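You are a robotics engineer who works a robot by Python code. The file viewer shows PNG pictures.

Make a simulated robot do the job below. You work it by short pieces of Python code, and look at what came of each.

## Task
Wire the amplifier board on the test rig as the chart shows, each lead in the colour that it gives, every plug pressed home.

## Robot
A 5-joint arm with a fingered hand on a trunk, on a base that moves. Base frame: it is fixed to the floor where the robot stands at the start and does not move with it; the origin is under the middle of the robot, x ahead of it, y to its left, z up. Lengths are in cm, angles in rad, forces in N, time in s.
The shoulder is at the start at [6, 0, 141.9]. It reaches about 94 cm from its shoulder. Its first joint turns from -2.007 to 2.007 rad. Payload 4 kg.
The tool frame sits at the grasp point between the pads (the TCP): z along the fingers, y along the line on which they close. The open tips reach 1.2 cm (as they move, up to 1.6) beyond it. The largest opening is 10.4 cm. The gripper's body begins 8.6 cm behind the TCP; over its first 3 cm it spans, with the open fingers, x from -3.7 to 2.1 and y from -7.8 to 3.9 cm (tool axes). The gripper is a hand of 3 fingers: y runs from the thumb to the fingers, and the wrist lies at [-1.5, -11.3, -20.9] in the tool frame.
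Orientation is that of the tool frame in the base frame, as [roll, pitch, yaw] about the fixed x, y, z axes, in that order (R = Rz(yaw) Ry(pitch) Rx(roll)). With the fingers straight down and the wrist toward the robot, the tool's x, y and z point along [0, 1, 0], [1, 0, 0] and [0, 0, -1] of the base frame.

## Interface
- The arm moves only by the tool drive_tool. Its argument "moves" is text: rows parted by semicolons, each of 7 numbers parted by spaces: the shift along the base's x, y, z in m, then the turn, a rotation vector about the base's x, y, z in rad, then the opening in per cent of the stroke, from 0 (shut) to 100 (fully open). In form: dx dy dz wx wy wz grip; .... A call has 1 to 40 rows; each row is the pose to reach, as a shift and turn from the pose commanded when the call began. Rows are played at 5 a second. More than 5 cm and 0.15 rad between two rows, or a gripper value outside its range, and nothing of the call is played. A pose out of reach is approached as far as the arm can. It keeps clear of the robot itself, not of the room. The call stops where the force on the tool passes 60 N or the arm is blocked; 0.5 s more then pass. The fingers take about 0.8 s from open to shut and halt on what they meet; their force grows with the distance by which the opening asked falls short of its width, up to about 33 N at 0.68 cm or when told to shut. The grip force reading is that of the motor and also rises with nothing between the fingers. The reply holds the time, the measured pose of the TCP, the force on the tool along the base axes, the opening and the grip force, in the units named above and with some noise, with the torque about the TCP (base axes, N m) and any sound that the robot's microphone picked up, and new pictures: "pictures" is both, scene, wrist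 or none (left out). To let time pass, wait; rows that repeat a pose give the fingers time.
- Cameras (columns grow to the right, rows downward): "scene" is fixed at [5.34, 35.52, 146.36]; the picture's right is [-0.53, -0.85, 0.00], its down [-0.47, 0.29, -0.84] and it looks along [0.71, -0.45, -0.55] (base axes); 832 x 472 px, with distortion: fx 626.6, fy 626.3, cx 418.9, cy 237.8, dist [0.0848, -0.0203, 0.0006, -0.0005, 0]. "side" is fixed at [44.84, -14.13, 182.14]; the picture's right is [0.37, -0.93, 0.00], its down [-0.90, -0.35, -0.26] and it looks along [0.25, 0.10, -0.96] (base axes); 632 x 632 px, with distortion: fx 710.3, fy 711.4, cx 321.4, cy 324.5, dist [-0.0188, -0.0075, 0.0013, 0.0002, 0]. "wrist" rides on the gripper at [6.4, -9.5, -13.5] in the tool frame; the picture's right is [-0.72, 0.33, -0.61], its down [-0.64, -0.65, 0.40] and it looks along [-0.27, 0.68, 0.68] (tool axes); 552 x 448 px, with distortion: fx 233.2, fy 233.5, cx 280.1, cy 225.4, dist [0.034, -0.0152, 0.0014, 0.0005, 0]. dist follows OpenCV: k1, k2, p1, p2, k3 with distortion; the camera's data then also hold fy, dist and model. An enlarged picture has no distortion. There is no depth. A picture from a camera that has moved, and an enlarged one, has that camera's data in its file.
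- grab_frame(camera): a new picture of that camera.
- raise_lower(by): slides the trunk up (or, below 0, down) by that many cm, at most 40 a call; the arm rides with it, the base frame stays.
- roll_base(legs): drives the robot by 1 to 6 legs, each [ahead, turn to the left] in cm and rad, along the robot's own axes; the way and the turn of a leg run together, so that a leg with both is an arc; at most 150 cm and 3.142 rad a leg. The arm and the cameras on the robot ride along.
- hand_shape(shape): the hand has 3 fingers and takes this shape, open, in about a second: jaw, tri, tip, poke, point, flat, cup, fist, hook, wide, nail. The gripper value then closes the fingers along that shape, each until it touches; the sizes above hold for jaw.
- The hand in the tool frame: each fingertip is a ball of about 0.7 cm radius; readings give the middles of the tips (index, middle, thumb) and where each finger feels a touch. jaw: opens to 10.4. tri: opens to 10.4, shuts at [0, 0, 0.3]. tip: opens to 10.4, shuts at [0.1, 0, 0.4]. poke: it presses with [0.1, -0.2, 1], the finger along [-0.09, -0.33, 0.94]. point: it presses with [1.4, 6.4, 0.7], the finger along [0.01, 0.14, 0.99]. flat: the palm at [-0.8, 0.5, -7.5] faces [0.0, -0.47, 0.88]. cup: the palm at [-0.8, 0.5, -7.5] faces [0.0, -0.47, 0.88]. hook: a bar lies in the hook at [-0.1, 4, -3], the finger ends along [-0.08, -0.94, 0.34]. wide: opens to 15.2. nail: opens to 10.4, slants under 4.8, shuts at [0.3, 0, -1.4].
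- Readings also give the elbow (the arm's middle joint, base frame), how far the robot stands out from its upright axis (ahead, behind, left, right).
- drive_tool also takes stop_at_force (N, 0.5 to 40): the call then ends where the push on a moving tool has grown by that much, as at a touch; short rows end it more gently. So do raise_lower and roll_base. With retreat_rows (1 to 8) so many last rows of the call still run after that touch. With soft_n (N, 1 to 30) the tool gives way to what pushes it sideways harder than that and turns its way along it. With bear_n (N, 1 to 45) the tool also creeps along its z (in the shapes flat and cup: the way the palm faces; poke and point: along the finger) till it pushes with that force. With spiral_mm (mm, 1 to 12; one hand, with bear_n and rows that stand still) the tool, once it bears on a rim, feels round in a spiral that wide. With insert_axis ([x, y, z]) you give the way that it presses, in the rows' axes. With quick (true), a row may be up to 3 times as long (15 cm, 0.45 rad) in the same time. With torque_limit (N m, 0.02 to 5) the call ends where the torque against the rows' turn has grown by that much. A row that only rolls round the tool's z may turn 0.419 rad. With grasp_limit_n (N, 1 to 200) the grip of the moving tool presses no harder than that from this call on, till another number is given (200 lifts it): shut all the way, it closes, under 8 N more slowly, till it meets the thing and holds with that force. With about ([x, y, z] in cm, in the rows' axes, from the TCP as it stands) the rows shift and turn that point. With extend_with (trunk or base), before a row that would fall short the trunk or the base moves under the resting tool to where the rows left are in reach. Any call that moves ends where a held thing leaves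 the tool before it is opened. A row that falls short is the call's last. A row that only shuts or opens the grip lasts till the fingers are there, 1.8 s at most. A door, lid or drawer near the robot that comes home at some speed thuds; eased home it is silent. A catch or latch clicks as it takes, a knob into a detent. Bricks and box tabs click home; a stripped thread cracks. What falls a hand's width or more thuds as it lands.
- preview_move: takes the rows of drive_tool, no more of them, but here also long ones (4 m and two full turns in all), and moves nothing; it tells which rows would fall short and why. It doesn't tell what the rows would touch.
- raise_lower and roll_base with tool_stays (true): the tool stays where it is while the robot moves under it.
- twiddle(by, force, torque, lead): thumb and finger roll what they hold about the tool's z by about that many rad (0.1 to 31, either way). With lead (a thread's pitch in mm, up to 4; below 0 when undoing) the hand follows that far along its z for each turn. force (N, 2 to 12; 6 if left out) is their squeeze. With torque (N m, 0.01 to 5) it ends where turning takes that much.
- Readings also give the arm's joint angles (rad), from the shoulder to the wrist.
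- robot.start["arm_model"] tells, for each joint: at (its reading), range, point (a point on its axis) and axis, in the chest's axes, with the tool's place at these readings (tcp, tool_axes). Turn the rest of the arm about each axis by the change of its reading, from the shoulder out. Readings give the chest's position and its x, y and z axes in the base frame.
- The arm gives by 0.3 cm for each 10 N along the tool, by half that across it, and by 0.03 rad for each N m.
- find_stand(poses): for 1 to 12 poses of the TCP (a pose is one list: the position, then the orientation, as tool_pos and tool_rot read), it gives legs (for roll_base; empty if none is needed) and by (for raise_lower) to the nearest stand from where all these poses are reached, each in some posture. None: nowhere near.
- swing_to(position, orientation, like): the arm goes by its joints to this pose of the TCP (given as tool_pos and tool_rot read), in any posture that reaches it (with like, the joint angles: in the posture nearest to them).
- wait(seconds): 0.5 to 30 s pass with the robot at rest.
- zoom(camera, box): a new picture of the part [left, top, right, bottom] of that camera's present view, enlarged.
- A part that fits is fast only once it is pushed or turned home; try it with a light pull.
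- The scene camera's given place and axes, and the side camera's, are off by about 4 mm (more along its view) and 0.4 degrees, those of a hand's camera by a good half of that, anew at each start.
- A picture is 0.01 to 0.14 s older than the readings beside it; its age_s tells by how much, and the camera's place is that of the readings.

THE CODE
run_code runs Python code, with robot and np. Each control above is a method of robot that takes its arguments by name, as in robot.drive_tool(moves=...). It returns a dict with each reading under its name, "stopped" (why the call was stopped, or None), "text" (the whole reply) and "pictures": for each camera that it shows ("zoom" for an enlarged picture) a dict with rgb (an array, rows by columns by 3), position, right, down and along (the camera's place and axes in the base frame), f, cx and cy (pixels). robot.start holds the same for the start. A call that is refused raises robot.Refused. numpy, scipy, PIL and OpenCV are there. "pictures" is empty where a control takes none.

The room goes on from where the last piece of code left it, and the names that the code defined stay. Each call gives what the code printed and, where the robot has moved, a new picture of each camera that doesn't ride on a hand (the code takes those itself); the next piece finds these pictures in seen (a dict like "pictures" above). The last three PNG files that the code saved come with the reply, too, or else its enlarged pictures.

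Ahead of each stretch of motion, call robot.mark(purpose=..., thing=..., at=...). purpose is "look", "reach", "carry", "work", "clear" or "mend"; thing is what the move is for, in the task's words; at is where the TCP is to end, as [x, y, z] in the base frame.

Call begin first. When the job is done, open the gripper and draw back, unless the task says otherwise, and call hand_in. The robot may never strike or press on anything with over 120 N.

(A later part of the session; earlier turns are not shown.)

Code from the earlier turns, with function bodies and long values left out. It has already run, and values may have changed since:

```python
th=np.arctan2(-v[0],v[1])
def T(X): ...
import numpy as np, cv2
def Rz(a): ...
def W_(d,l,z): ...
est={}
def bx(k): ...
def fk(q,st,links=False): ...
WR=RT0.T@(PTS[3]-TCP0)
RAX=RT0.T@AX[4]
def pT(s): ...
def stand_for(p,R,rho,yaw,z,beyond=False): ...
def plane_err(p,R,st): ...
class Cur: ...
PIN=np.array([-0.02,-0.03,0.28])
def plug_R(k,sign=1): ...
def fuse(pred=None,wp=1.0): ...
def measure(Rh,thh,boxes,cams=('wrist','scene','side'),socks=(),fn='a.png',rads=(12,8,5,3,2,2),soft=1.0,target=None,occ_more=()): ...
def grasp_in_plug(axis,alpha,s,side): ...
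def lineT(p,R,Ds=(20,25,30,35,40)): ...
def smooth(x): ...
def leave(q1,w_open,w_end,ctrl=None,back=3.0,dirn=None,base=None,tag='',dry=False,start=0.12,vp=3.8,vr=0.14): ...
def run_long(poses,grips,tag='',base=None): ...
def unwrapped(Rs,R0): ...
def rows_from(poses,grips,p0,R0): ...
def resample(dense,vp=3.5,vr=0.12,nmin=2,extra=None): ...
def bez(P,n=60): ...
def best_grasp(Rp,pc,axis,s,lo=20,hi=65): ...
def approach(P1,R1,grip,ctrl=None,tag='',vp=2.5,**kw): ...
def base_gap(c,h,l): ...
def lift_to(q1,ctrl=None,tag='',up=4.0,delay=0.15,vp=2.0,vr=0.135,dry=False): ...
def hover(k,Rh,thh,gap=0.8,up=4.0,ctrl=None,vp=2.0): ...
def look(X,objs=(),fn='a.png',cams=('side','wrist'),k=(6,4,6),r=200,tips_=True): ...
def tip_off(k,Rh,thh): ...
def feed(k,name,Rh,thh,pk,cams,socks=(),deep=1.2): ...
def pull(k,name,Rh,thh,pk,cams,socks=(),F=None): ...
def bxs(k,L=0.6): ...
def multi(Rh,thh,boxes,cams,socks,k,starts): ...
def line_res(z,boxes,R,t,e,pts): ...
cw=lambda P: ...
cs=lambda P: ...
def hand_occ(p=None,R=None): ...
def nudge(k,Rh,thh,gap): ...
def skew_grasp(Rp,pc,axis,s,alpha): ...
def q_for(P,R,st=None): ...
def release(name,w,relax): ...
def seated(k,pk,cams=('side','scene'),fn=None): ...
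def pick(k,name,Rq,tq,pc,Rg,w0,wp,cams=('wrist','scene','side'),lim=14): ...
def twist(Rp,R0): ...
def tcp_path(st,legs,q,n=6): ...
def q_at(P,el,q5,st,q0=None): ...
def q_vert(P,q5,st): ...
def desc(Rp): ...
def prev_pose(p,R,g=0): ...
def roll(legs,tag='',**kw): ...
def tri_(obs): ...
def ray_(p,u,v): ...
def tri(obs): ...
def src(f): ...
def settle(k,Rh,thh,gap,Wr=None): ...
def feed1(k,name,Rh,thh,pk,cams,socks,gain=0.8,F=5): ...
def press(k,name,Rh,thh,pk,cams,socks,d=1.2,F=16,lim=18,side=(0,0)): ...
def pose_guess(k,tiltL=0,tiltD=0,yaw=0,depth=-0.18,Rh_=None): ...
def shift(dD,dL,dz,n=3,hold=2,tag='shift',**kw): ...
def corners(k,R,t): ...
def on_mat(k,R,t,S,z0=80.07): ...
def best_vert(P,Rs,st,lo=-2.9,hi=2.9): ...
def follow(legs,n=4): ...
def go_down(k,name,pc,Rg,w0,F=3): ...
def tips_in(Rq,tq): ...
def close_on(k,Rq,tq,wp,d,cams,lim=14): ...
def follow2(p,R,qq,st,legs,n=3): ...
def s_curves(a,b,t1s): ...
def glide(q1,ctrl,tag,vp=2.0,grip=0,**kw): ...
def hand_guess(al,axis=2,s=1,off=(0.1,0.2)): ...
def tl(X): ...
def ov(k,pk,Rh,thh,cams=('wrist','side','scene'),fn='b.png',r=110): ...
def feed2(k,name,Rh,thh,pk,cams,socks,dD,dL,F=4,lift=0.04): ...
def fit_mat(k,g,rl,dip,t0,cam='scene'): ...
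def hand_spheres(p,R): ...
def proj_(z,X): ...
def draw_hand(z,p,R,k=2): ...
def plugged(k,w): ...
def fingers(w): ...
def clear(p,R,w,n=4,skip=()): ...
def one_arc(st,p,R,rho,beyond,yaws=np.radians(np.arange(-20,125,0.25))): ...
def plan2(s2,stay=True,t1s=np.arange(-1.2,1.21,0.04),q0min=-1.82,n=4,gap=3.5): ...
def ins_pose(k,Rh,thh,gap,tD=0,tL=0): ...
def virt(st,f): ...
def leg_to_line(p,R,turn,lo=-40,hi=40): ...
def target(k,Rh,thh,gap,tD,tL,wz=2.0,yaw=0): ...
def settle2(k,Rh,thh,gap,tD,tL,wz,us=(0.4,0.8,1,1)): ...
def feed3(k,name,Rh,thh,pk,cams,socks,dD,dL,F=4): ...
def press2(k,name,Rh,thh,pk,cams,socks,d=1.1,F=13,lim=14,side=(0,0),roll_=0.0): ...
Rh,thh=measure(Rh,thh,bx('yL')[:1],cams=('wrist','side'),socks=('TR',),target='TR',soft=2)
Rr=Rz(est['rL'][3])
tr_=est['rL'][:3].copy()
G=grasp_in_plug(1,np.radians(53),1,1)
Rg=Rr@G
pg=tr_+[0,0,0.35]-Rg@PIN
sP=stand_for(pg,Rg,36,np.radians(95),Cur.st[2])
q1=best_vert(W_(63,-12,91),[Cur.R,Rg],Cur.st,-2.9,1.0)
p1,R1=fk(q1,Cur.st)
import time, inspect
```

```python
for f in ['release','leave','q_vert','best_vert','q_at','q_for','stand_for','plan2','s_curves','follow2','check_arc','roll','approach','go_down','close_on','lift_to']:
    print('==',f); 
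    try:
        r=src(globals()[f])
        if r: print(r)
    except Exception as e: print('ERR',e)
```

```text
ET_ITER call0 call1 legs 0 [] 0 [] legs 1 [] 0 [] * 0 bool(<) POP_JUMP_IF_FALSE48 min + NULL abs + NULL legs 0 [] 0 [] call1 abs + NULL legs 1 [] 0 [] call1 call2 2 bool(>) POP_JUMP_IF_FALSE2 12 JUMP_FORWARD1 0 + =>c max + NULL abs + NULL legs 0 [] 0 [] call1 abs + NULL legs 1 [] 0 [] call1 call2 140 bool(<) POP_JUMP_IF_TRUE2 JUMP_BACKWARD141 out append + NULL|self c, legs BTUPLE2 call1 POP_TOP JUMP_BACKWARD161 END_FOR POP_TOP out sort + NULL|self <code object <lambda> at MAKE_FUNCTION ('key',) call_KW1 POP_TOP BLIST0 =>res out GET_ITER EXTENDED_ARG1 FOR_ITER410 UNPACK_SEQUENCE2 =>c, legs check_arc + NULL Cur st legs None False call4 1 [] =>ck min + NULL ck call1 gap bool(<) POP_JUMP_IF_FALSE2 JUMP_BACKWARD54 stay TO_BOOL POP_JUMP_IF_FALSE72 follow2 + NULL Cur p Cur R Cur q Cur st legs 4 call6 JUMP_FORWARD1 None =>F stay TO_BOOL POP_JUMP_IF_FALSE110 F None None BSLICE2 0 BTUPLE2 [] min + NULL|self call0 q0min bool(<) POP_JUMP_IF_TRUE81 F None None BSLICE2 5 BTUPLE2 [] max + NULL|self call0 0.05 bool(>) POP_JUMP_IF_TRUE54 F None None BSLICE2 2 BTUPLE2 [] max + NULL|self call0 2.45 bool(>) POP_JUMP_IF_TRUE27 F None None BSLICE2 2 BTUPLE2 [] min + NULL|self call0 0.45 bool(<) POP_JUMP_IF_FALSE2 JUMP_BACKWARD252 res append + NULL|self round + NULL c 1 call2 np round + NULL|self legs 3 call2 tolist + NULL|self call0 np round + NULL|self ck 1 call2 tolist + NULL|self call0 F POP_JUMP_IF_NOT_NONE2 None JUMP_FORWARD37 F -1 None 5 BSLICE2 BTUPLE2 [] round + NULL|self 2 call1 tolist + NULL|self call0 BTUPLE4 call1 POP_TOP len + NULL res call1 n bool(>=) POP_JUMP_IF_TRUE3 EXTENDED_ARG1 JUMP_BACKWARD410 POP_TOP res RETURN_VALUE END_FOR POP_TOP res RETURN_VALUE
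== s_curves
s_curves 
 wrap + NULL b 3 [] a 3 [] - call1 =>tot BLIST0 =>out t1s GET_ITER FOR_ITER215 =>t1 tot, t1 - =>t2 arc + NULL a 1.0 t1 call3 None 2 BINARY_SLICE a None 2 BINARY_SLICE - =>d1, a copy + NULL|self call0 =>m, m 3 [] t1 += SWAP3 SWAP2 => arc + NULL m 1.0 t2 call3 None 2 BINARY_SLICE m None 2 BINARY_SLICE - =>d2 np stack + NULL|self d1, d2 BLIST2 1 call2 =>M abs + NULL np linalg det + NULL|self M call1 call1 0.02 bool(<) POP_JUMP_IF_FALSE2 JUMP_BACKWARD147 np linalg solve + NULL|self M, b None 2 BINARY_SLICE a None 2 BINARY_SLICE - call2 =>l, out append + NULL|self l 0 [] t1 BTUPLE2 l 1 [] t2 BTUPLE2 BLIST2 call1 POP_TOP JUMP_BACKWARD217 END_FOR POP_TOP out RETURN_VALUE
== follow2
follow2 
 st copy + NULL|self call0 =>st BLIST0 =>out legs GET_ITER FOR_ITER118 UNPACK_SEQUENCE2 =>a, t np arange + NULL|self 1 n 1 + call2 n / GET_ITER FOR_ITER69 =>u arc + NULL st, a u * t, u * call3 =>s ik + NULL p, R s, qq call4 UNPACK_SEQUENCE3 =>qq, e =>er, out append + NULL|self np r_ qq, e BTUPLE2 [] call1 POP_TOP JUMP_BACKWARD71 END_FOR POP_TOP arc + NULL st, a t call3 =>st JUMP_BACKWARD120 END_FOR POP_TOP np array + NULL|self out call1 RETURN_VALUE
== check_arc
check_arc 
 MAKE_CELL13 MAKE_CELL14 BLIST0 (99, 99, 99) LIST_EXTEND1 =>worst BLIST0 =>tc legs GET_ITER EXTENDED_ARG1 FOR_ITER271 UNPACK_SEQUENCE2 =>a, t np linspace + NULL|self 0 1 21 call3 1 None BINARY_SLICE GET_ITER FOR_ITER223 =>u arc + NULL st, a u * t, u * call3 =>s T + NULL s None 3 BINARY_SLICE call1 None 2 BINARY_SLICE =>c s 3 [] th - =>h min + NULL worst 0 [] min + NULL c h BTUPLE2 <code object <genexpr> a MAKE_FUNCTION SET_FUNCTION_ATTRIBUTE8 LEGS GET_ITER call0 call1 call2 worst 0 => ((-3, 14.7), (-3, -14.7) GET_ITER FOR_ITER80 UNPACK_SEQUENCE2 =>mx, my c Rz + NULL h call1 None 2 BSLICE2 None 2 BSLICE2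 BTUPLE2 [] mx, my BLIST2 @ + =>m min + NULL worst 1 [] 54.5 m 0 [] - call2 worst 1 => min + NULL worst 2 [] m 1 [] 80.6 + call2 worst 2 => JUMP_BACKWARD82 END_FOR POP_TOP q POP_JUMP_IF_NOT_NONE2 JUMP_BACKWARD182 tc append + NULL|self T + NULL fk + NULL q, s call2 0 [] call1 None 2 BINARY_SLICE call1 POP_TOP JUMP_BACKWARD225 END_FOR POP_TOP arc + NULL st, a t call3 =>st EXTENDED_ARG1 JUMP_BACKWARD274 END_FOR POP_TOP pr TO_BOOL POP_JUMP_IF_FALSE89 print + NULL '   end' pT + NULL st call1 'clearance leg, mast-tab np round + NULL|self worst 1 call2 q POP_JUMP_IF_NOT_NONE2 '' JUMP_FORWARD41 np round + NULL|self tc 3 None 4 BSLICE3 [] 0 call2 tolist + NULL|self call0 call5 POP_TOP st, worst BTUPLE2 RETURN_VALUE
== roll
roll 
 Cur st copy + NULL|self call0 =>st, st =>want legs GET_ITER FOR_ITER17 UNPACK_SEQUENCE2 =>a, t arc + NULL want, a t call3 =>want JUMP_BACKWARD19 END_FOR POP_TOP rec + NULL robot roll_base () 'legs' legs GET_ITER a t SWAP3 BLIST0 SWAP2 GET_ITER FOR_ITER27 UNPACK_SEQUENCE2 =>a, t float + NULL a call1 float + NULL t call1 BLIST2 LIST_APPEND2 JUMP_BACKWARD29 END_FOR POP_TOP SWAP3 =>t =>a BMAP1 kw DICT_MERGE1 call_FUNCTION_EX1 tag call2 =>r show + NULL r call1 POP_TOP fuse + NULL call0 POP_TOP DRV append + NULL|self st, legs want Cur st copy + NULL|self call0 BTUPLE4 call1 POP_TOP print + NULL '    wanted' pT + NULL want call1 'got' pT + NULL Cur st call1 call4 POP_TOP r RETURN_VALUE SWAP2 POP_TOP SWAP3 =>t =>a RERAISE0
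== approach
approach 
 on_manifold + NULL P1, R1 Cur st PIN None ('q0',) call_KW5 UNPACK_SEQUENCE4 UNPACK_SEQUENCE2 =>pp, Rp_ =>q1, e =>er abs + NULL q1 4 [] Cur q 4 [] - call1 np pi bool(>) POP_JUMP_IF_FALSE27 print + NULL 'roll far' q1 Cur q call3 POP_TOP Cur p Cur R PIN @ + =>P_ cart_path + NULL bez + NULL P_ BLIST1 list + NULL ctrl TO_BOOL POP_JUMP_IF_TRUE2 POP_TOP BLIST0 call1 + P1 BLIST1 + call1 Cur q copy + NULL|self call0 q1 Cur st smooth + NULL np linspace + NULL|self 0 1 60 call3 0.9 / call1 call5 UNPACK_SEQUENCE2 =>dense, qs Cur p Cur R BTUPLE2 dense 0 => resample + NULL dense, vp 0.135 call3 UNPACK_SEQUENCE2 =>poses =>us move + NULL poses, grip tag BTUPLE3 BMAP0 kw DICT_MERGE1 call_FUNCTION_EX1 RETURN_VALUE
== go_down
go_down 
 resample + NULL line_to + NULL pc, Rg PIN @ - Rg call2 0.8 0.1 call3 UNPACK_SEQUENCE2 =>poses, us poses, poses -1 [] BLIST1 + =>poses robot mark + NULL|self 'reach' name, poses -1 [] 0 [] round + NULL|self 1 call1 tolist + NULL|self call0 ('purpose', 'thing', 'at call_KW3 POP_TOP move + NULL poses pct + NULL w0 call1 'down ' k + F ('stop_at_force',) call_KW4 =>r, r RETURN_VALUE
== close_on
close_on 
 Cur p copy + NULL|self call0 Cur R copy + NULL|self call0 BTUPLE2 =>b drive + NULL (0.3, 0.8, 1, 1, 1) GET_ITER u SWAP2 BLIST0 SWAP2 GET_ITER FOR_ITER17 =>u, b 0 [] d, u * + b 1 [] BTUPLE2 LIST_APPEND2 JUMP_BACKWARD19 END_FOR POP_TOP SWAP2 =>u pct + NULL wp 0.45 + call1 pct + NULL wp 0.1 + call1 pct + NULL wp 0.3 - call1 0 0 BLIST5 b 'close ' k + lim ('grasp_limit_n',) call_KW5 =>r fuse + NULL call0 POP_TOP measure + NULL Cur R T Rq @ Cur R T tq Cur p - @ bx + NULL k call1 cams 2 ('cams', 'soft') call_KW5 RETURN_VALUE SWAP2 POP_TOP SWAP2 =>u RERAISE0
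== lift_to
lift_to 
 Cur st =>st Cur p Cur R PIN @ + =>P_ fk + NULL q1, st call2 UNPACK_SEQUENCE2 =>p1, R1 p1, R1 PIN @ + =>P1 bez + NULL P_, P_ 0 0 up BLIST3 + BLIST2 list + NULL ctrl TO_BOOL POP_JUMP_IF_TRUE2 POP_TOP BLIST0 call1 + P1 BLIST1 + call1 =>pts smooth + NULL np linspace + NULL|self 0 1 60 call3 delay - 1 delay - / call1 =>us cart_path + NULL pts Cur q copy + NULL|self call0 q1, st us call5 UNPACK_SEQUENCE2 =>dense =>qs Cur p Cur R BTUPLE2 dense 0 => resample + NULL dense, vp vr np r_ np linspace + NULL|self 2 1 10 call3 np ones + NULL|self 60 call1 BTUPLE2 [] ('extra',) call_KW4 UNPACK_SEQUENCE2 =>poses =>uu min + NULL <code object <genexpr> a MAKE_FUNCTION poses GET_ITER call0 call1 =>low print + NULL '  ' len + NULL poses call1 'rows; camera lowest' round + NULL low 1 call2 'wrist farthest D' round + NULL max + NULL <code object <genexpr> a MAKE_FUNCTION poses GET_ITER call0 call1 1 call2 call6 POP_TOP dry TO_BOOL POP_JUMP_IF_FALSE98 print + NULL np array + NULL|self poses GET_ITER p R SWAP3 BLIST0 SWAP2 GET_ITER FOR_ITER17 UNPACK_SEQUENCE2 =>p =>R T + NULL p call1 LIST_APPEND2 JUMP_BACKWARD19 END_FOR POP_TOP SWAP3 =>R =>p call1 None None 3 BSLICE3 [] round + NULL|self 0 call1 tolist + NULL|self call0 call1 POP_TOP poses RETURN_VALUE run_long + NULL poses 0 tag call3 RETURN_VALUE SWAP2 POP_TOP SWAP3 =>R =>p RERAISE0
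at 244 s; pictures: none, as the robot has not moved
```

```python
for f in ['release','leave','q_vert','best_vert','q_at','q_for','stand_for']:
    print('==',f); 
    src(globals()[f])
```

```text
== release
release 
 robot mark + NULL|self 'clear' name Cur p round + NULL|self 1 call1 tolist + NULL|self call0 ('purpose', 'thing', 'at call_KW3 POP_TOP Cur p Cur R BTUPLE2 =>b drive + NULL b 0 [] 0 0 relax UNARY_NEGATIVE BLIST3 + b 1 [] BTUPLE2 BLIST1 2 * pct + NULL w call1 BLIST1 2 * b 'open' call4 =>r fuse + NULL call0 POP_TOP r RETURN_VALUE
== leave
leave 
 Cur st =>st Cur p Cur R PIN @ + =>P_ fk + NULL q1, st call2 UNPACK_SEQUENCE2 =>p1, R1 p1, R1 PIN @ + =>P1 dirn POP_JUMP_IF_NOT_NONE34 Cur R None None BSLICE2 2 BTUPLE2 [] UNARY_NEGATIVE 0.6 Zv * + JUMP_FORWARD1 dirn =>d d np linalg norm + NULL|self d call1 / =>d P_ d back * + =>A np linspace + NULL|self 0 1 10 call3 None -1 BINARY_SLICE GET_ITER t SWAP2 BLIST0 SWAP2 GET_ITER FOR_ITER14 =>t P_ d back * t * + LIST_APPEND2 JUMP_BACKWARD16 END_FOR POP_TOP SWAP2 =>t bez + NULL A A d 4 * + BLIST0 (0, 0, 1) LIST_EXTEND1 + BLIST2 ctrl POP_JUMP_IF_NOT_NONE2 BLIST0 JUMP_FORWARD10 list + NULL ctrl call1 + P1 BLIST1 + 60 call2 + =>pts np r_ np zeros + NULL|self 9 call1 smooth + NULL np linspace + NULL|self 0 1 60 call3 start 0.3 * - 1 start 0.3 * - / call1 BTUPLE2 [] =>us cart_path + NULL pts Cur q copy + NULL|self call0 q1, st us call5 UNPACK_SEQUENCE2 =>dense =>qs np r_ np full + NULL|self 9 2.5 call2 np linspace + NULL|self 2.5 1 8 call3 np ones + NULL|self 60 call1 BTUPLE3 [] =>ex resample + NULL dense vp, vr ex ('extra',) call_KW4 UNPACK_SEQUENCE2 =>poses =>uu pct + NULL w_open call1 pct + NULL w_end call1 pct + NULL w_open call1 - smooth + NULL uu 0.3 - 0.6 / call1 * + =>grips Cur p Cur R BTUPLE2 BLIST1 2 * poses + =>poses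 np r_ pct + NULL w_open call1 pct + NULL w_open call1 grips BTUPLE3 [] =>grips dry TO_BOOL POP_JUMP_IF_FALSE110 print + NULL len + NULL poses call1 np array + NULL|self poses GET_ITER p R SWAP3 BLIST0 SWAP2 GET_ITER FOR_ITER17 UNPACK_SEQUENCE2 =>p =>R T + NULL p call1 LIST_APPEND2 JUMP_BACKWARD19 END_FOR POP_TOP SWAP3 =>R =>p call1 None None 4 BSLICE3 [] round + NULL|self 0 call1 tolist + NULL|self call0 call2 POP_TOP poses grips BTUPLE2 RETURN_VALUE run_long + NULL poses grips tag, base call4 RETURN_VALUE SWAP2 POP_TOP SWAP2 =>t RERAISE0 SWAP2 POP_TOP SWAP3 =>R =>p RERAISE0
== q_vert
q_vert 
 MAKE_CELL0 MAKE_CELL1 MAKE_CELL2 P q5 st BTUPLE3 <code object f at 0x7f9b MAKE_FUNCTION SET_FUNCTION_ATTRIBUTE8 =>f least_squares + NULL f Cur q 0 [] 1.0 1.5 0.0 BLIST4 call2 =>r np r_ r x q5 BTUPLE2 [] r cost BTUPLE2 RETURN_VALUE
== best_vert
best_vert 
 MAKE_CELL10 None =>best np arange + NULL|self lo, hi 0.1 call3 GET_ITER FOR_ITER76 =>q5 q_vert + NULL P, q5 st call3 UNPACK_SEQUENCE2 =>q, c fk + NULL q, st call2 1 [] =>R sum + NULL R BTUPLE1 <code object <genexpr> a MAKE_FUNCTION SET_FUNCTION_ATTRIBUTE8 Rs GET_ITER call0 call1 =>cost c 0.0001 bool(<) POP_JUMP_IF_TRUE2 JUMP_BACKWARD60 best POP_JUMP_IF_NONE10 cost, best 0 [] bool(<) POP_JUMP_IF_TRUE2 JUMP_BACKWARD73 cost, q BTUPLE2 =>best JUMP_BACKWARD78 END_FOR POP_TOP best 1 [] RETURN_VALUE
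== q_at
q_at 
 MAKE_CELL0 MAKE_CELL1 MAKE_CELL2 MAKE_CELL3 P el q5 st BTUPLE4 <code object f at 0x7f9c MAKE_FUNCTION SET_FUNCTION_ATTRIBUTE8 =>f least_squares + NULL f, q0 POP_JUMP_IF_NOT_NONE16 Cur q JUMP_FORWARD1 q0 None 4 BINARY_SLICE call2 =>r np r_ r x q5 BTUPLE2 [] RETURN_VALUE
== q_for
q_for 
 st POP_JUMP_IF_NOT_NONE16 Cur st JUMP_FORWARD1 st =>st ik + NULL P, R st ika + NULL P, R PIN @ - R, st call3 None PIN call6 UNPACK_SEQUENCE3 =>q, e =>er e 0.05 bool(>) POP_JUMP_IF_FALSE12 print + NULL '   out of reach by' e call2 POP_TOP q RETURN_VALUE
== stand_for
stand_for 
 line_of + NULL p, R call2 UNPACK_SEQUENCE2 =>w, az beyond TO_BOOL POP_JUMP_IF_FALSE19 az np pi += =>az w None 2 BINARY_SLICE rho np array + NULL|self np cos + NULL|self az call1 np sin + NULL|self az call1 BLIST2 call1 * - =>sh, az yaw - =>h np r_ sh 6 np array + NULL|self np cos + NULL|self h call1 np sin + NULL|self h call1 BLIST2 call1 * - z, h BTUPLE3 [] RETURN_VALUE
at 244 s; pictures: none, as the robot has not moved
```

```python
for f in ['glide','hover','settle2','target','feed3','press2','pull']:
    print('==',f); 
    src(globals()[f])
```

```text
== glide
glide 
 Cur p Cur R PIN @ + =>P_ fk + NULL q1 Cur st call2 UNPACK_SEQUENCE2 =>p1, R1 cart_path + NULL bez + NULL P_ BLIST1 list + NULL ctrl call1 + p1, R1 PIN @ + BLIST1 + call1 Cur q copy + NULL|self call0 q1 Cur st smooth + NULL np linspace + NULL|self 0 1 60 call3 call1 call5 UNPACK_SEQUENCE2 =>dense, qs Cur p Cur R BTUPLE2 dense 0 => resample + NULL dense, vp 0.135 call3 UNPACK_SEQUENCE2 =>poses, us move + NULL poses, grip tag BTUPLE3 BMAP0 kw DICT_MERGE1 call_FUNCTION_EX1 RETURN_VALUE
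== hover
hover 
 ins_target + NULL k, Rh thh, gap call4 UNPACK_SEQUENCE3 UNPACK_SEQUENCE2 =>ph, Rv_ =>q1, er print + NULL '   left over deg' np degrees + NULL|self T + NULL er call1 call1 round + NULL|self 1 call1 'q' q1 round + NULL|self 2 call1 call4 POP_TOP Cur p Cur R PIN @ + =>P_, ph Rv_ PIN @ + =>Pt cart_path + NULL bez + NULL P_ BLIST1 list + NULL ctrl TO_BOOL POP_JUMP_IF_TRUE2 POP_TOP BLIST0 call1 + Pt 0 0 up BLIST3 + Pt BLIST2 + call1 Cur q copy + NULL|self call0 q1 Cur st smooth + NULL np linspace + NULL|self 0 1 60 call3 0.88 / call1 call5 UNPACK_SEQUENCE2 =>dense, qs Cur p Cur R BTUPLE2 dense 0 => resample + NULL dense, vp 0.135 np r_ np ones + NULL|self 49 call1 np linspace + NULL|self 1 2 10 call3 BTUPLE2 [] ('extra',) call_KW4 UNPACK_SEQUENCE2 =>poses =>us move + NULL poses 0 'hover ' k + call3 RETURN_VALUE
== settle2
settle2 
 target + NULL k, Rh thh, gap tD, tL wz call7 UNPACK_SEQUENCE4 =>a, B =>q, tn print + NULL '   aim turn' tn call2 POP_TOP Cur p copy + NULL|self call0 Cur R copy + NULL|self call0 BTUPLE2 =>b rlog + NULL B, b 1 [] T @ call1 =>w, a b 0 [] - =>d drive + NULL us GET_ITER u SWAP2 BLIST0 SWAP2 GET_ITER FOR_ITER94 =>u, b 0 [] d np array + NULL|self min + NULL 1 1.6 u * call2 min + NULL 1 1.6 u * call2 u BLIST3 call1 * + rv + NULL w min + NULL 1 1.3 u * call2 * call1 b 1 [] @ BTUPLE2 LIST_APPEND2 JUMP_BACKWARD96 END_FOR POP_TOP SWAP2 =>u 0 b 'settle ' k + 5 ('stop_at_force',) call_KW5 =>r fuse + NULL call0 POP_TOP r RETURN_VALUE SWAP2 POP_TOP SWAP2 =>u RERAISE0
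== target
target 
 ins_pose + NULL k, Rh thh, gap tD, tL call6 UNPACK_SEQUENCE2 =>p, R thh, Rh None None BSLICE2 0 BTUPLE2 [] NOSE * + =>off on_manifold + NULL est k [] None 3 BINARY_SLICE 0 0 gap BLIST3 + Rz + NULL np radians + NULL|self yaw call1 call1 R @ Cur st off np diag + NULL|self 1 1 wz BLIST3 call1 call5 UNPACK_SEQUENCE4 UNPACK_SEQUENCE2 =>a, B =>q, e =>er plug_R + NULL k call1 =>R0 B, Rh @ =>Rp R0 None None BSLICE2 1 BTUPLE2 [] Rp None None BSLICE2 1 BTUPLE2 [] @ 0 bool(<) POP_JUMP_IF_FALSE26 R0 np diag + NULL|self BLIST0 (1, -1, -1) LIST_EXTEND1 call1 @ =>R0 a, B q np degrees + NULL|self T + NULL rlog + NULL Rp R0 T @ call1 call1 call1 round + NULL|self 1 call1 BTUPLE4 RETURN_VALUE
== feed3
feed3 
 tip_off + NULL k, Rh thh call3 =>o, o 2 [] 0.8 * o 2 [] 0.5 * 0.0 -0.12 -0.26 -0.4 -0.55 BLIST7 =>zs Cur p copy + NULL|self call0 Cur R copy + NULL|self call0 BTUPLE2 =>b, zs GET_ITER g SWAP2 BLIST0 SWAP2 GET_ITER FOR_ITER30 =>g, b 0 [] W_ + NULL dD, dL g, o 2 [] - call3 + b 1 [] BTUPLE2 LIST_APPEND2 JUMP_BACKWARD32 END_FOR POP_TOP =>poses =>g robot mark + NULL|self 'work' name, poses -1 [] 0 [] round + NULL|self 1 call1 tolist + NULL|self call0 ('purpose', 'thing', 'at call_KW3 POP_TOP drive + NULL poses 0 b 'in ' k + F ('stop_at_force',) call_KW5 =>r fuse + NULL call0 POP_TOP measure + NULL Rh, thh bx + NULL pk call1 None 1 BINARY_SLICE cams, socks k ('cams', 'socks', 'targe call_KW6 RETURN_VALUE SWAP2 POP_TOP SWAP2 =>g RERAISE0
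== press2
press2 
 Cur p copy + NULL|self call0 Cur R copy + NULL|self call0 BTUPLE2 =>b list + NULL np arange + NULL|self 0.2 d 0.05 - 0.18 call3 call1 d BLIST1 3 * + =>xs, b 0 [] b 1 [] PIN @ + =>P, b 1 [] RAX @ =>ax BLIST0 =>poses xs GET_ITER FOR_ITER116 =>x min + NULL 1 x 0.6 / call2 =>u rv + NULL ax np radians + NULL|self roll_ call1 * u * call1 b 1 [] @ =>R poses append + NULL|self P W_ + NULL side 0 [] u * side 1 [] u * x UNARY_NEGATIVE call3 + R PIN @ - R BTUPLE2 call1 POP_TOP JUMP_BACKWARD118 END_FOR POP_TOP robot mark + NULL|self 'work' name, b 0 [] BLIST0 (0, 0, 0.6) LIST_EXTEND1 - round + NULL|self 1 call1 tolist + NULL|self call0 ('purpose', 'thing', 'at call_KW3 POP_TOP drive + NULL poses 0 b 'press ' k + F, lim ('stop_at_force', 'grasp call_KW6 =>r fuse + NULL call0 POP_TOP b 1 [] Rh @ =>Rp b 0 [] b 1 [] thh @ + 0 0 'snap' str + NULL last get + NULL|self 'heard' call1 call1 CONTAINS_OP0 POP_JUMP_IF_FALSE2 0.52 JUMP_FORWARD1 0.15 BLIST3 - =>tp measure + NULL Cur R T Rp @ Cur R T tp Cur p - @ bx + NULL pk call1 None 1 BINARY_SLICE cams, socks k 2 ('cams', 'socks', 'targe call_KW7 RETURN_VALUE
== pull
pull 
 F POP_JUMP_IF_NOT_NONE32 last get + NULL|self 'mean force' last 'force' [] call2 2 [] JUMP_FORWARD1 F =>F 0.33 0.055 F * + =>d robot mark + NULL|self 'work' name Cur p round + NULL|self 1 call1 tolist + NULL|self call0 ('purpose', 'thing', 'at call_KW3 POP_TOP Cur p Cur R BTUPLE2 =>b drive + NULL d 0.45 * d 0.8 * d, d d BTUPLE5 GET_ITER x SWAP2 BLIST0 SWAP2 GET_ITER FOR_ITER18 =>x, b 0 [] 0 0 x BLIST3 + b 1 [] BTUPLE2 LIST_APPEND2 JUMP_BACKWARD20 END_FOR POP_TOP SWAP2 =>x 0 b 'pull ' k + call4 =>r fuse + NULL call0 POP_TOP measure + NULL Rh, thh bx + NULL pk call1 None 1 BINARY_SLICE cams, socks k ('cams', 'socks', 'targe call_KW6 RETURN_VALUE SWAP2 POP_TOP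 SWAP2 =>x RERAISE0
at 244 s; pictures: none, as the robot has not moved
```

```python
from PIL import Image
r1=robot.grab_frame(camera='side'); r2=robot.grab_frame(camera='scene'); r3=robot.grab_frame(camera='wrist')
Image.fromarray(r1['pictures']['side']['rgb']).resize((948,948)).save('a.png')
Image.fromarray(r2['pictures']['scene']['rgb']).save('b.png')
Image.fromarray(r3['pictures']['wrist']['rgb']).resize((828,672)).save('c.png')
print(r1['text'][:1500])
```

```text
taken
at 244 s; pictures: a.png, b.png, c.png
```

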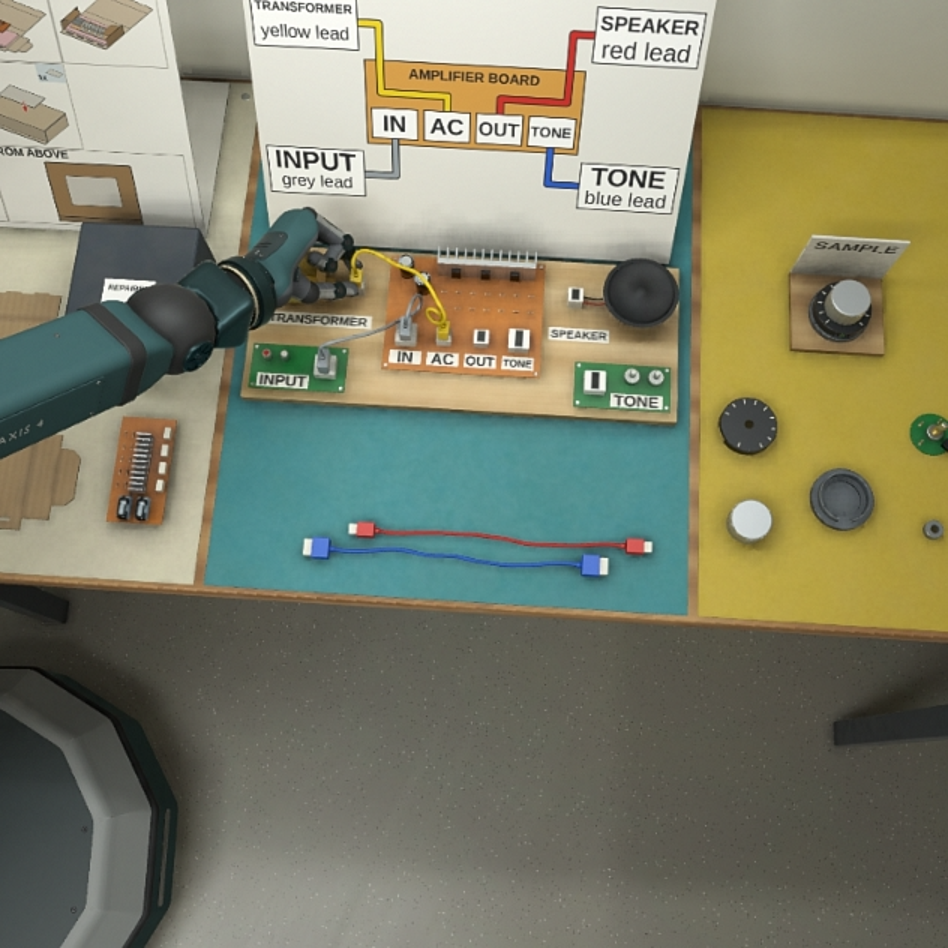

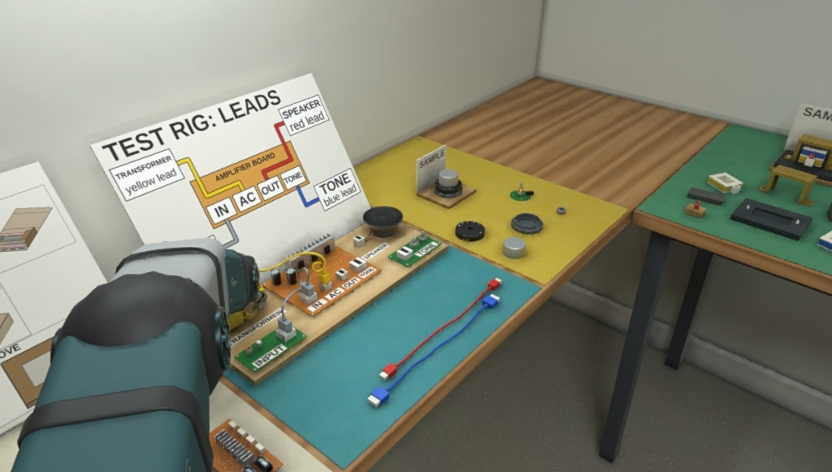

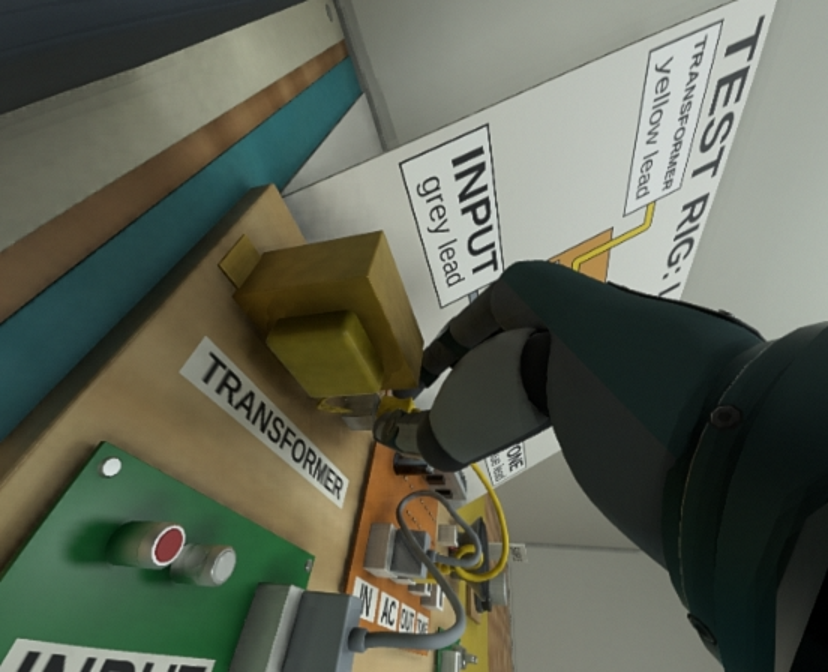

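```python
print('RAX',RAX,'PIN',PIN,'WR',WR)
print('TCP T',T(Cur.p),'pin',T(Cur.p+Cur.R@PIN), 'R cols T', np.array([T(Cur.R[:,i]) for i in range(3)]).round(2))
print('sP',pT(sP), 'Rg cols', np.array([T(Rg[:,i]) for i in range(3)]).round(2), 'RAX g',T(Rg@RAX).round(2))
qg=q_for(pg,Rg,sP); print('qg',qg)
for P in [(60,-8,91),(58,-10,91),(56,-10,91),(58,-6,92),(55,-12,92)]:
    for q5 in (-0.7,0,0.7,1.5):
        q,c=q_vert(W_(*P),q5,Cur.st)
        p,R=fk(q,Cur.st)
        print(P,q5,q.round(2),round(c,4),'wrist',T(p+R@WR).round(0))
```

```text
RAX [-0.     0.602  0.799] PIN [-0.02 -0.03  0.28] WR [ -1.507 -11.344 -20.925]
TCP T [ 86.058 -11.205  84.331] pin [ 86.053 -11.38   84.109] R cols T [[ 0.21  0.81 -0.55]
 [ 0.97 -0.12  0.2 ]
 [ 0.1  -0.58 -0.81]]
sP [ 20.74 -54.14 113.88 -48.41] Rg cols [[ 0.   0.6  0.8]
 [ 1.  -0.   0. ]
 [ 0.   0.8 -0.6]] RAX g [ 0.6   0.64 -0.48]
qg [-1.655  1.033  2.079 -1.039  1.144]
(60, -8, 91) -0.7 [-0.62  1.12  0.86  1.16 -0.7 ] 0.0 wrist [ 63. -10. 115.]
(60, -8, 91) 0 [-0.57  1.11  0.87  1.16  0.  ] 0.0 wrist [ 61. -12. 115.]
(60, -8, 91) 0.7 [-0.54  1.03  1.03  1.08  0.7 ] 0.0 wrist [ 58. -12. 115.]
(60, -8, 91) 1.5 [-0.54  0.93  1.23  0.98  1.5 ] 0.0 wrist [ 56.  -9. 115.]
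(58, -10, 91) -0.7 [-0.57  1.14  0.82  1.18 -0.7 ] 0.0 wrist [ 61. -12. 115.]
(58, -10, 91) 0 [-0.53  1.13  0.83  1.18  0.  ] 0.0 wrist [ 59. -14. 115.]
(58, -10, 91) 0.7 [-0.5   1.05  0.99  1.1   0.7 ] 0.0 wrist [ 56. -13. 115.]
(58, -10, 91) 1.5 [-0.49  0.94  1.2   1.    1.5 ] 0.0 wrist [ 54. -11. 115.]
(56, -10, 91) -0.7 [-0.55  1.09  0.92  1.13 -0.7 ] 0.0 wrist [ 59. -12. 115.]
(56, -10, 91) 0 [-0.5   1.08  0.93  1.13  0.  ] 0.0 wrist [ 57. -14. 115.]
(56, -10, 91) 0.7 [-0.47  1.01  1.07  1.06  0.7 ] 0.0 wrist [ 54. -13. 115.]
(56, -10, 91) 1.5 [-0.46  0.91  1.27  0.97  1.5 ] 0.0 wrist [ 52. -11. 115.]
(58, -6, 92) -0.7 [-0.61  0.99  1.08  1.07 -0.7 ] 0.0 wrist [ 61.  -8. 116.]
(58, -6, 92) 0 [-0.57  0.99  1.09  1.07  0.  ] 0.0 wrist [ 59. -10. 116.]
(58, -6, 92) 0.7 [-0.53  0.92  1.21  1.01  0.7 ] 0.0 wrist [ 56. -10. 116.]
(58, -6, 92) 1.5 [-0.53  0.83  1.38  0.93  1.5 ] 0.0 wrist [ 54.  -7. 116.]
(55, -12, 92) -0.7 [-0.52  1.13  0.82  1.2  -0.7 ] 0.0 wrist [ 58. -15. 116.]
(55, -12, 92) 0 [-0.47  1.12  0.83  1.2   0.  ] 0.0 wrist [ 56. -16. 116.]
(55, -12, 92) 0.7 [-0.44  1.04  0.99  1.12  0.7 ] 0.0 wrist [ 53. -15. 116.]
(55, -12, 92) 1.5 [-0.44  0.93  1.2   1.02  1.5 ] 0.0 wrist [ 51. -13. 116.]
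at 244 s; pictures: none, as the robot has not moved
```

```python
def with_cur(q,fn,st=None):
    sv=(Cur.p,Cur.R,Cur.q,Cur.st)
    try:
        if st is not None: Cur.st=st
        Cur.p,Cur.R=fk(q,Cur.st); Cur.q=q.copy()
        return fn()
    finally:
        Cur.p,Cur.R,Cur.q,Cur.st=sv
for P in [(58,-10,91),(57,-12,91)]:
    q1,c=q_vert(W_(*P),-0.7,Cur.st)
    res=with_cur(q1,lambda: plan2(sP,True,n=3))
    print(P,q1.round(2))
    for x in res: print('  ',x)
q1,c=q_vert(W_(58,-10,91),-0.7,Cur.st)
poses,grips=leave(q1,2.0,2.0,ctrl=[W_(76,-7,96),W_(64,-9,94)],back=3.0,dirn=W_(-0.1,0.35,1),dry=True)
for (p,R),g in list(zip(poses,grips))[:14]:
    print(T(p).round(1), clear(p,R,2.0,3))
```

```text
(58, -10, 91) [-0.57  1.14  0.82  1.18 -0.7 ]
   (np.float64(150.3), [[43.73, -0.52], [63.723, 1.195]], [4.0, 16.4, 18.9], [-1.75, 0.87, 1.34, 0.93, 1.15])
   (np.float64(152.9), [[37.629, -0.56], [70.41, 1.235]], [4.0, 16.2, 18.9], [-1.75, 0.87, 1.34, 0.93, 1.15])
   (np.float64(155.5), [[31.495, -0.6], [77.135, 1.275]], [4.0, 15.9, 18.9], [-1.75, 0.87, 1.34, 0.93, 1.15])
(57, -12, 91) [-0.54  1.2   0.71  1.24 -0.7 ]
   (np.float64(150.3), [[43.73, -0.52], [63.723, 1.195]], [4.0, 16.4, 18.9], [-1.74, 0.81, 1.46, 0.87, 1.17])
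   (np.float64(152.9), [[37.629, -0.56], [70.41, 1.235]], [4.0, 16.2, 18.9], [-1.74, 0.81, 1.46, 0.87, 1.17])
   (np.float64(155.5), [[31.495, -0.6], [77.135, 1.275]], [4.0, 15.9, 18.9], [-1.74, 0.81, 1.46, 0.87, 1.17])
18 [[86.0, -11.0, 84.0], [86.0, -11.0, 86.0], [80.0, -9.0, 93.0], [69.0, -9.0, 94.0], [59.0, -10.0, 91.0]]
[ 86.1 -11.2  84.3] pTR -0.0@z0 core 0.2@z-5 sTR 0.4@z0
[ 86.1 -11.2  84.3] pTR -0.0@z0 core 0.2@z-5 sTR 0.4@z0
[ 86.  -11.1  84.6] pTR -0.0@z0 core 0.3@z-5 rTR 0.4@z0
[ 86.  -10.9  85.2] pTR 0.1@z0 rTR 0.5@z0 core 0.8@z-4
[ 85.9 -10.5  86.3] core 0.8@z-2 rTR 0.8@z0 pTR 0.9@z0
[ 85.7 -10.1  87.7] core 1.1@z-1 rTR 1.9@z0 pTR 2.2@z0
[85.  -9.6 89.2] core 1.9@z0 coil 3.3@z0 rTR 3.3@z0
[82.8 -9.  91.2] core 3.7@z0 coil 5.0@z0 rTR 5.5@z0
[79.6 -8.5 92.7] core 5.8@z0 rINPUT 6.3@z0 coil 6.6@z0
[76.8 -8.3 93.5] rINPUT 7.0@z0 pINPUT 7.7@z0 core 8.0@z0
[74.2 -8.3 93.9] rINPUT 7.2@z0 pINPUT 7.9@z0 sINPUT 9.7@z0
[71.7 -8.4 94. ] rINPUT 7.9@z0 pINPUT 8.4@z0 sINPUT 10.1@z0
[69.2 -8.6 93.9] rINPUT 9.1@z-1 pINPUT 9.3@z0 sINPUT 10.8@z0
[66.4 -8.8 93.6] rINPUT 10.3@z-3 pINPUT 10.6@z-1 mat 11.9@z0
at 244 s; pictures: none, as the robot has not moved
```

```python
r=release('yellow lead',2.0,0.25)
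print(r['text'][:700])
print(seated('TR','yL' if 'yL' in est else 'yR',fn='a.png'))
```

```text
t 244.8 stopped None TCP(D,L,z) [ 86.1  -11.25  84.48] F [ 0.   1.1 -0.2] tq [0.01, -0.01, 0.0] w 1.89 gf 0.0 q [-0.841  1.349  0.859 -0.094 -0.71 ] stand [ 21.99  47.71 114.06] -87.09
    fingertips: [[0.14, 1.41, 0.28], [-0.82, -0.22, -5.91], [0.02, -1.63, 0.3]]
    joints allow a turn about the tool's z of: [0.0, 0.0]
t: 244.8
tool_pos: [85.43, 15.52, 84.48]
tool_rot: [2.888, 0.593, 1.619]
force: [-0.3, 1.1, -0.2]
torque: [0.01, -0.01, 0.0]
width: 1.89
gripper_force: 0.0
shape: tip
fingertips: [[0.14, 1.41, 0.28], [-0.82, -0.22, -5.91], [0.02, -1.63, 0.3]]
joint angles: [-0.841, 1.349, 0.0, 0.859, 0.0, -0.094, -0.71]
elbow: [40.36, 34.18, 117.66]
joints allow a turn about the tool's z of: [0.0, 0.0]
trunk travel left (down, up): [-65.3, 33.7]
robot x, y, heading: [6.53, 52.48, -1.217]
stands out: [63.7, 28.6, 65.2, 32.6]
chest position: [6.54, 52.22, 113.98]
chest axes: [[0.3528, -0.9357, 0.0], [0.9357, 0.3528, -0.0003], [0.0002, 0.0001, 1.0]]
TR tip minus socket [ 0.15  0.04 -0.91] turn [ 3.8 -2.1 -1.7]
[<PIL.Image.Image image mode=RGB size=640x640 at 0x7F9BEFE99C70>, <PIL.Image.Image image mode=RGB size=640x640 at 0x7F9BEFE9A350>]
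at 245 s; pictures: scene, side, 1126_zoom.png, 1128_zoom.png
```

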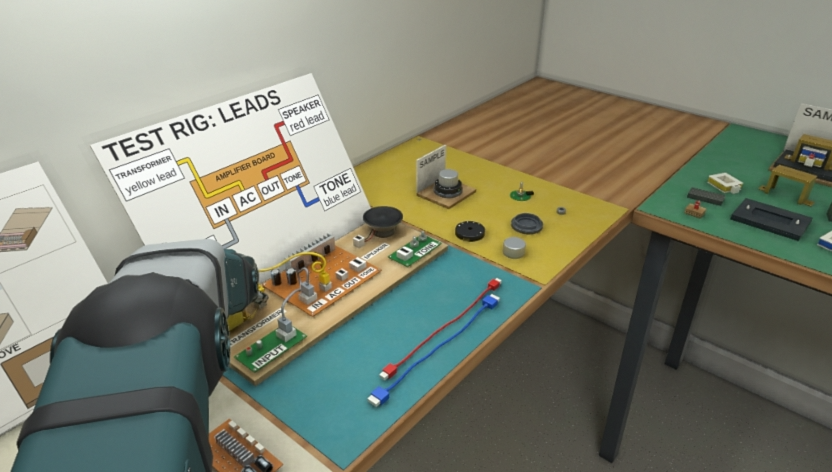

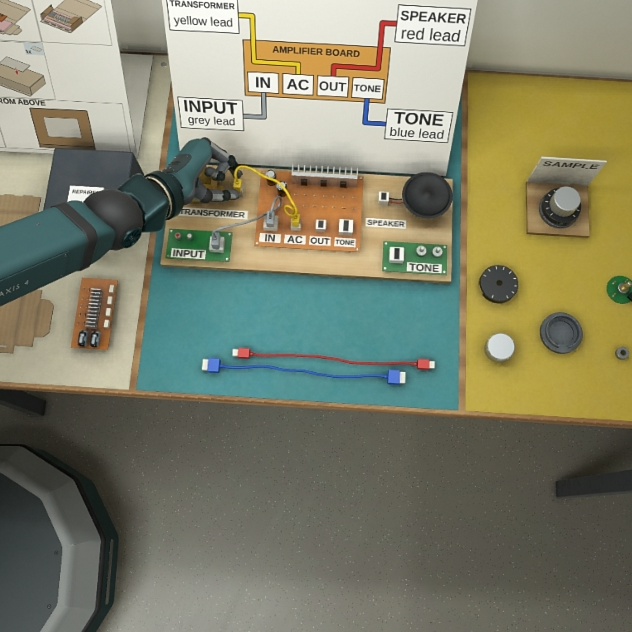

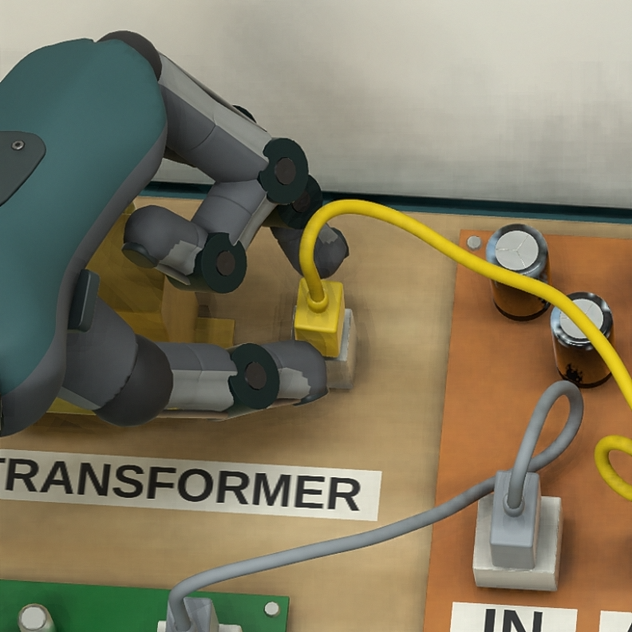

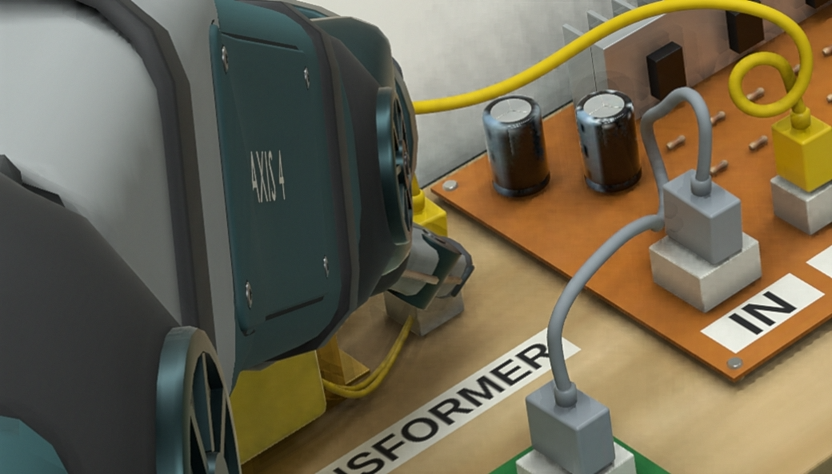

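```python
q1,c=q_vert(W_(58,-10,91),-0.7,Cur.st)
poses,grips=leave(q1,2.0,2.0,ctrl=[W_(76,-7,96),W_(64,-9,94)],back=3.0,dirn=W_(-0.1,0.35,1),dry=True)
robot.mark(purpose='clear',thing='yellow lead',at=poses[-1][0].round(1).tolist())
r=run_long(poses[2:],grips[2:],'leave TR')
fuse()
res=plan2(sP,True,n=3)
for x in res: print('  ',x)
ims=seated('TR','yL' if 'yL' in est else 'yR')
```

```text
18 [[86.0, -11.0, 84.0], [86.0, -11.0, 86.0], [80.0, -9.0, 93.0], [69.0, -9.0, 94.0], [59.0, -10.0, 91.0]]
t 248.4 stopped None TCP(D,L,z) [57.95 -9.95 91.16] F [-0.1  1.  -0.4] tq [0.0, 0.01, 0.05] w 1.89 gf 0.1 q [-0.572  1.141  0.82   1.183 -0.703] stand [ 21.9   47.81 113.98] -87.11
    fingertips: [[0.0, 1.63, 0.34], [-0.86, -0.41, -4.7], [-0.02, -1.82, 0.37]]
    joints allow a turn about the tool's z of: [0.0, 0.0]
    off aim [-0.06 -0.   -0.06] [0.12 0.06 0.12]
   (np.float64(150.3), [[43.759, -0.52], [63.704, 1.194]], [4.0, 16.4, 18.9], [-1.75, 0.87, 1.35, 0.92, 1.15])
   (np.float64(152.9), [[37.652, -0.56], [70.397, 1.234]], [4.1, 16.2, 18.9], [-1.75, 0.87, 1.35, 0.92, 1.15])
   (np.float64(155.5), [[31.512, -0.6], [77.128, 1.274]], [4.1, 15.9, 18.9], [-1.75, 0.87, 1.35, 0.92, 1.15])
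TR tip minus socket [-0.12 -0.04 -0.32] turn [ 4.3 -2.8 -1. ]
at 248 s; pictures: scene, side, 1135_zoom.png, 1137_zoom.png
```

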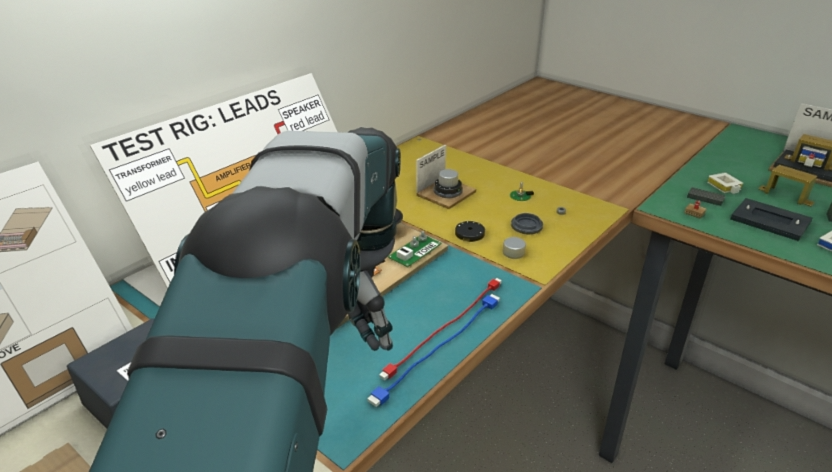

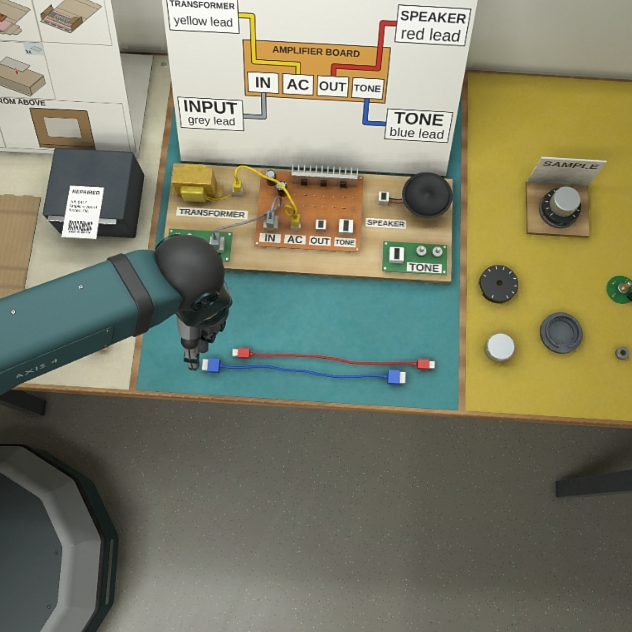

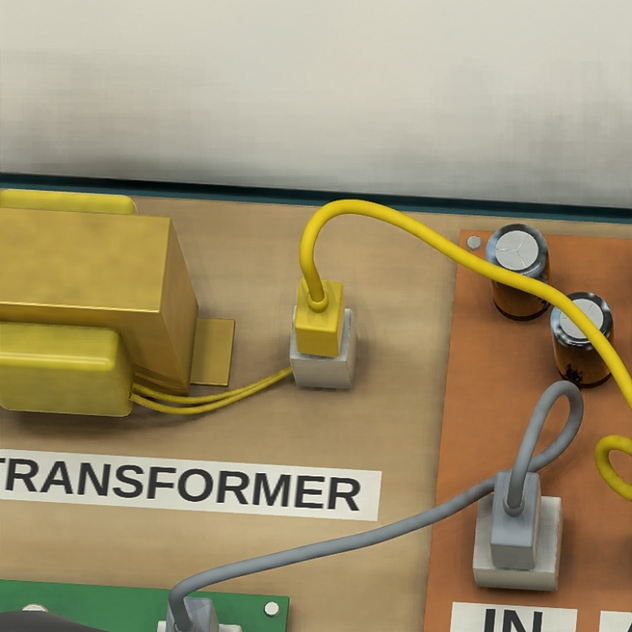

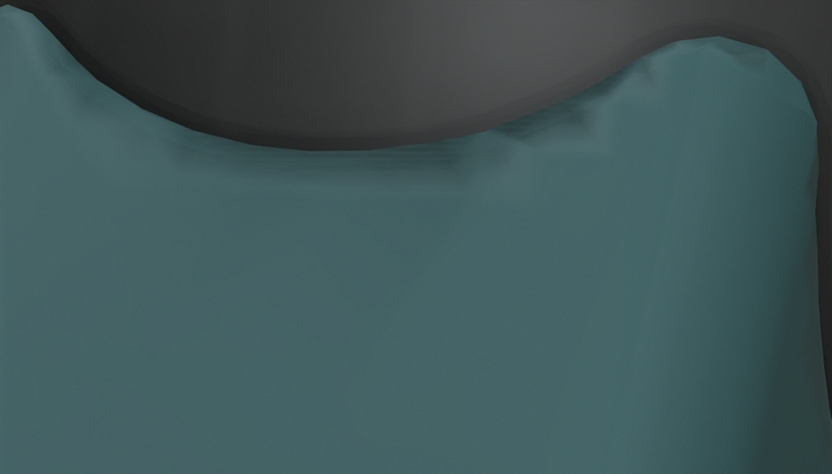

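```python
legs=res[0][1]
robot.mark(purpose='reach',thing='red lead',at=Cur.p.round(1).tolist())
r=roll(legs,'to red',tool_stays=True)
print('plane err',plane_err(pg,Rg,Cur.st) if True else '')
```

```text
t 258.3 stopped None TCP(D,L,z) [ 58.19 -10.71  91.02] F [0.4 0.6 0.2] tq [-0.03, 0.03, -0.01] w 1.89 gf 0.0 q [-1.801  0.709  1.655  0.782  0.014] stand [ 13.06   4.67 113.86] -116.85
    fingertips: [[0.0, 1.63, 0.34], [-0.86, -0.41, -4.7], [-0.02, -1.82, 0.37]]
    cut short: leg 2
    wanted [ 20.73 -54.15 113.94 -48.42] got [  13.01    4.57  113.86 -116.8 ]
plane err -1.4936431527983536
at 258 s; pictures: scene, side
```

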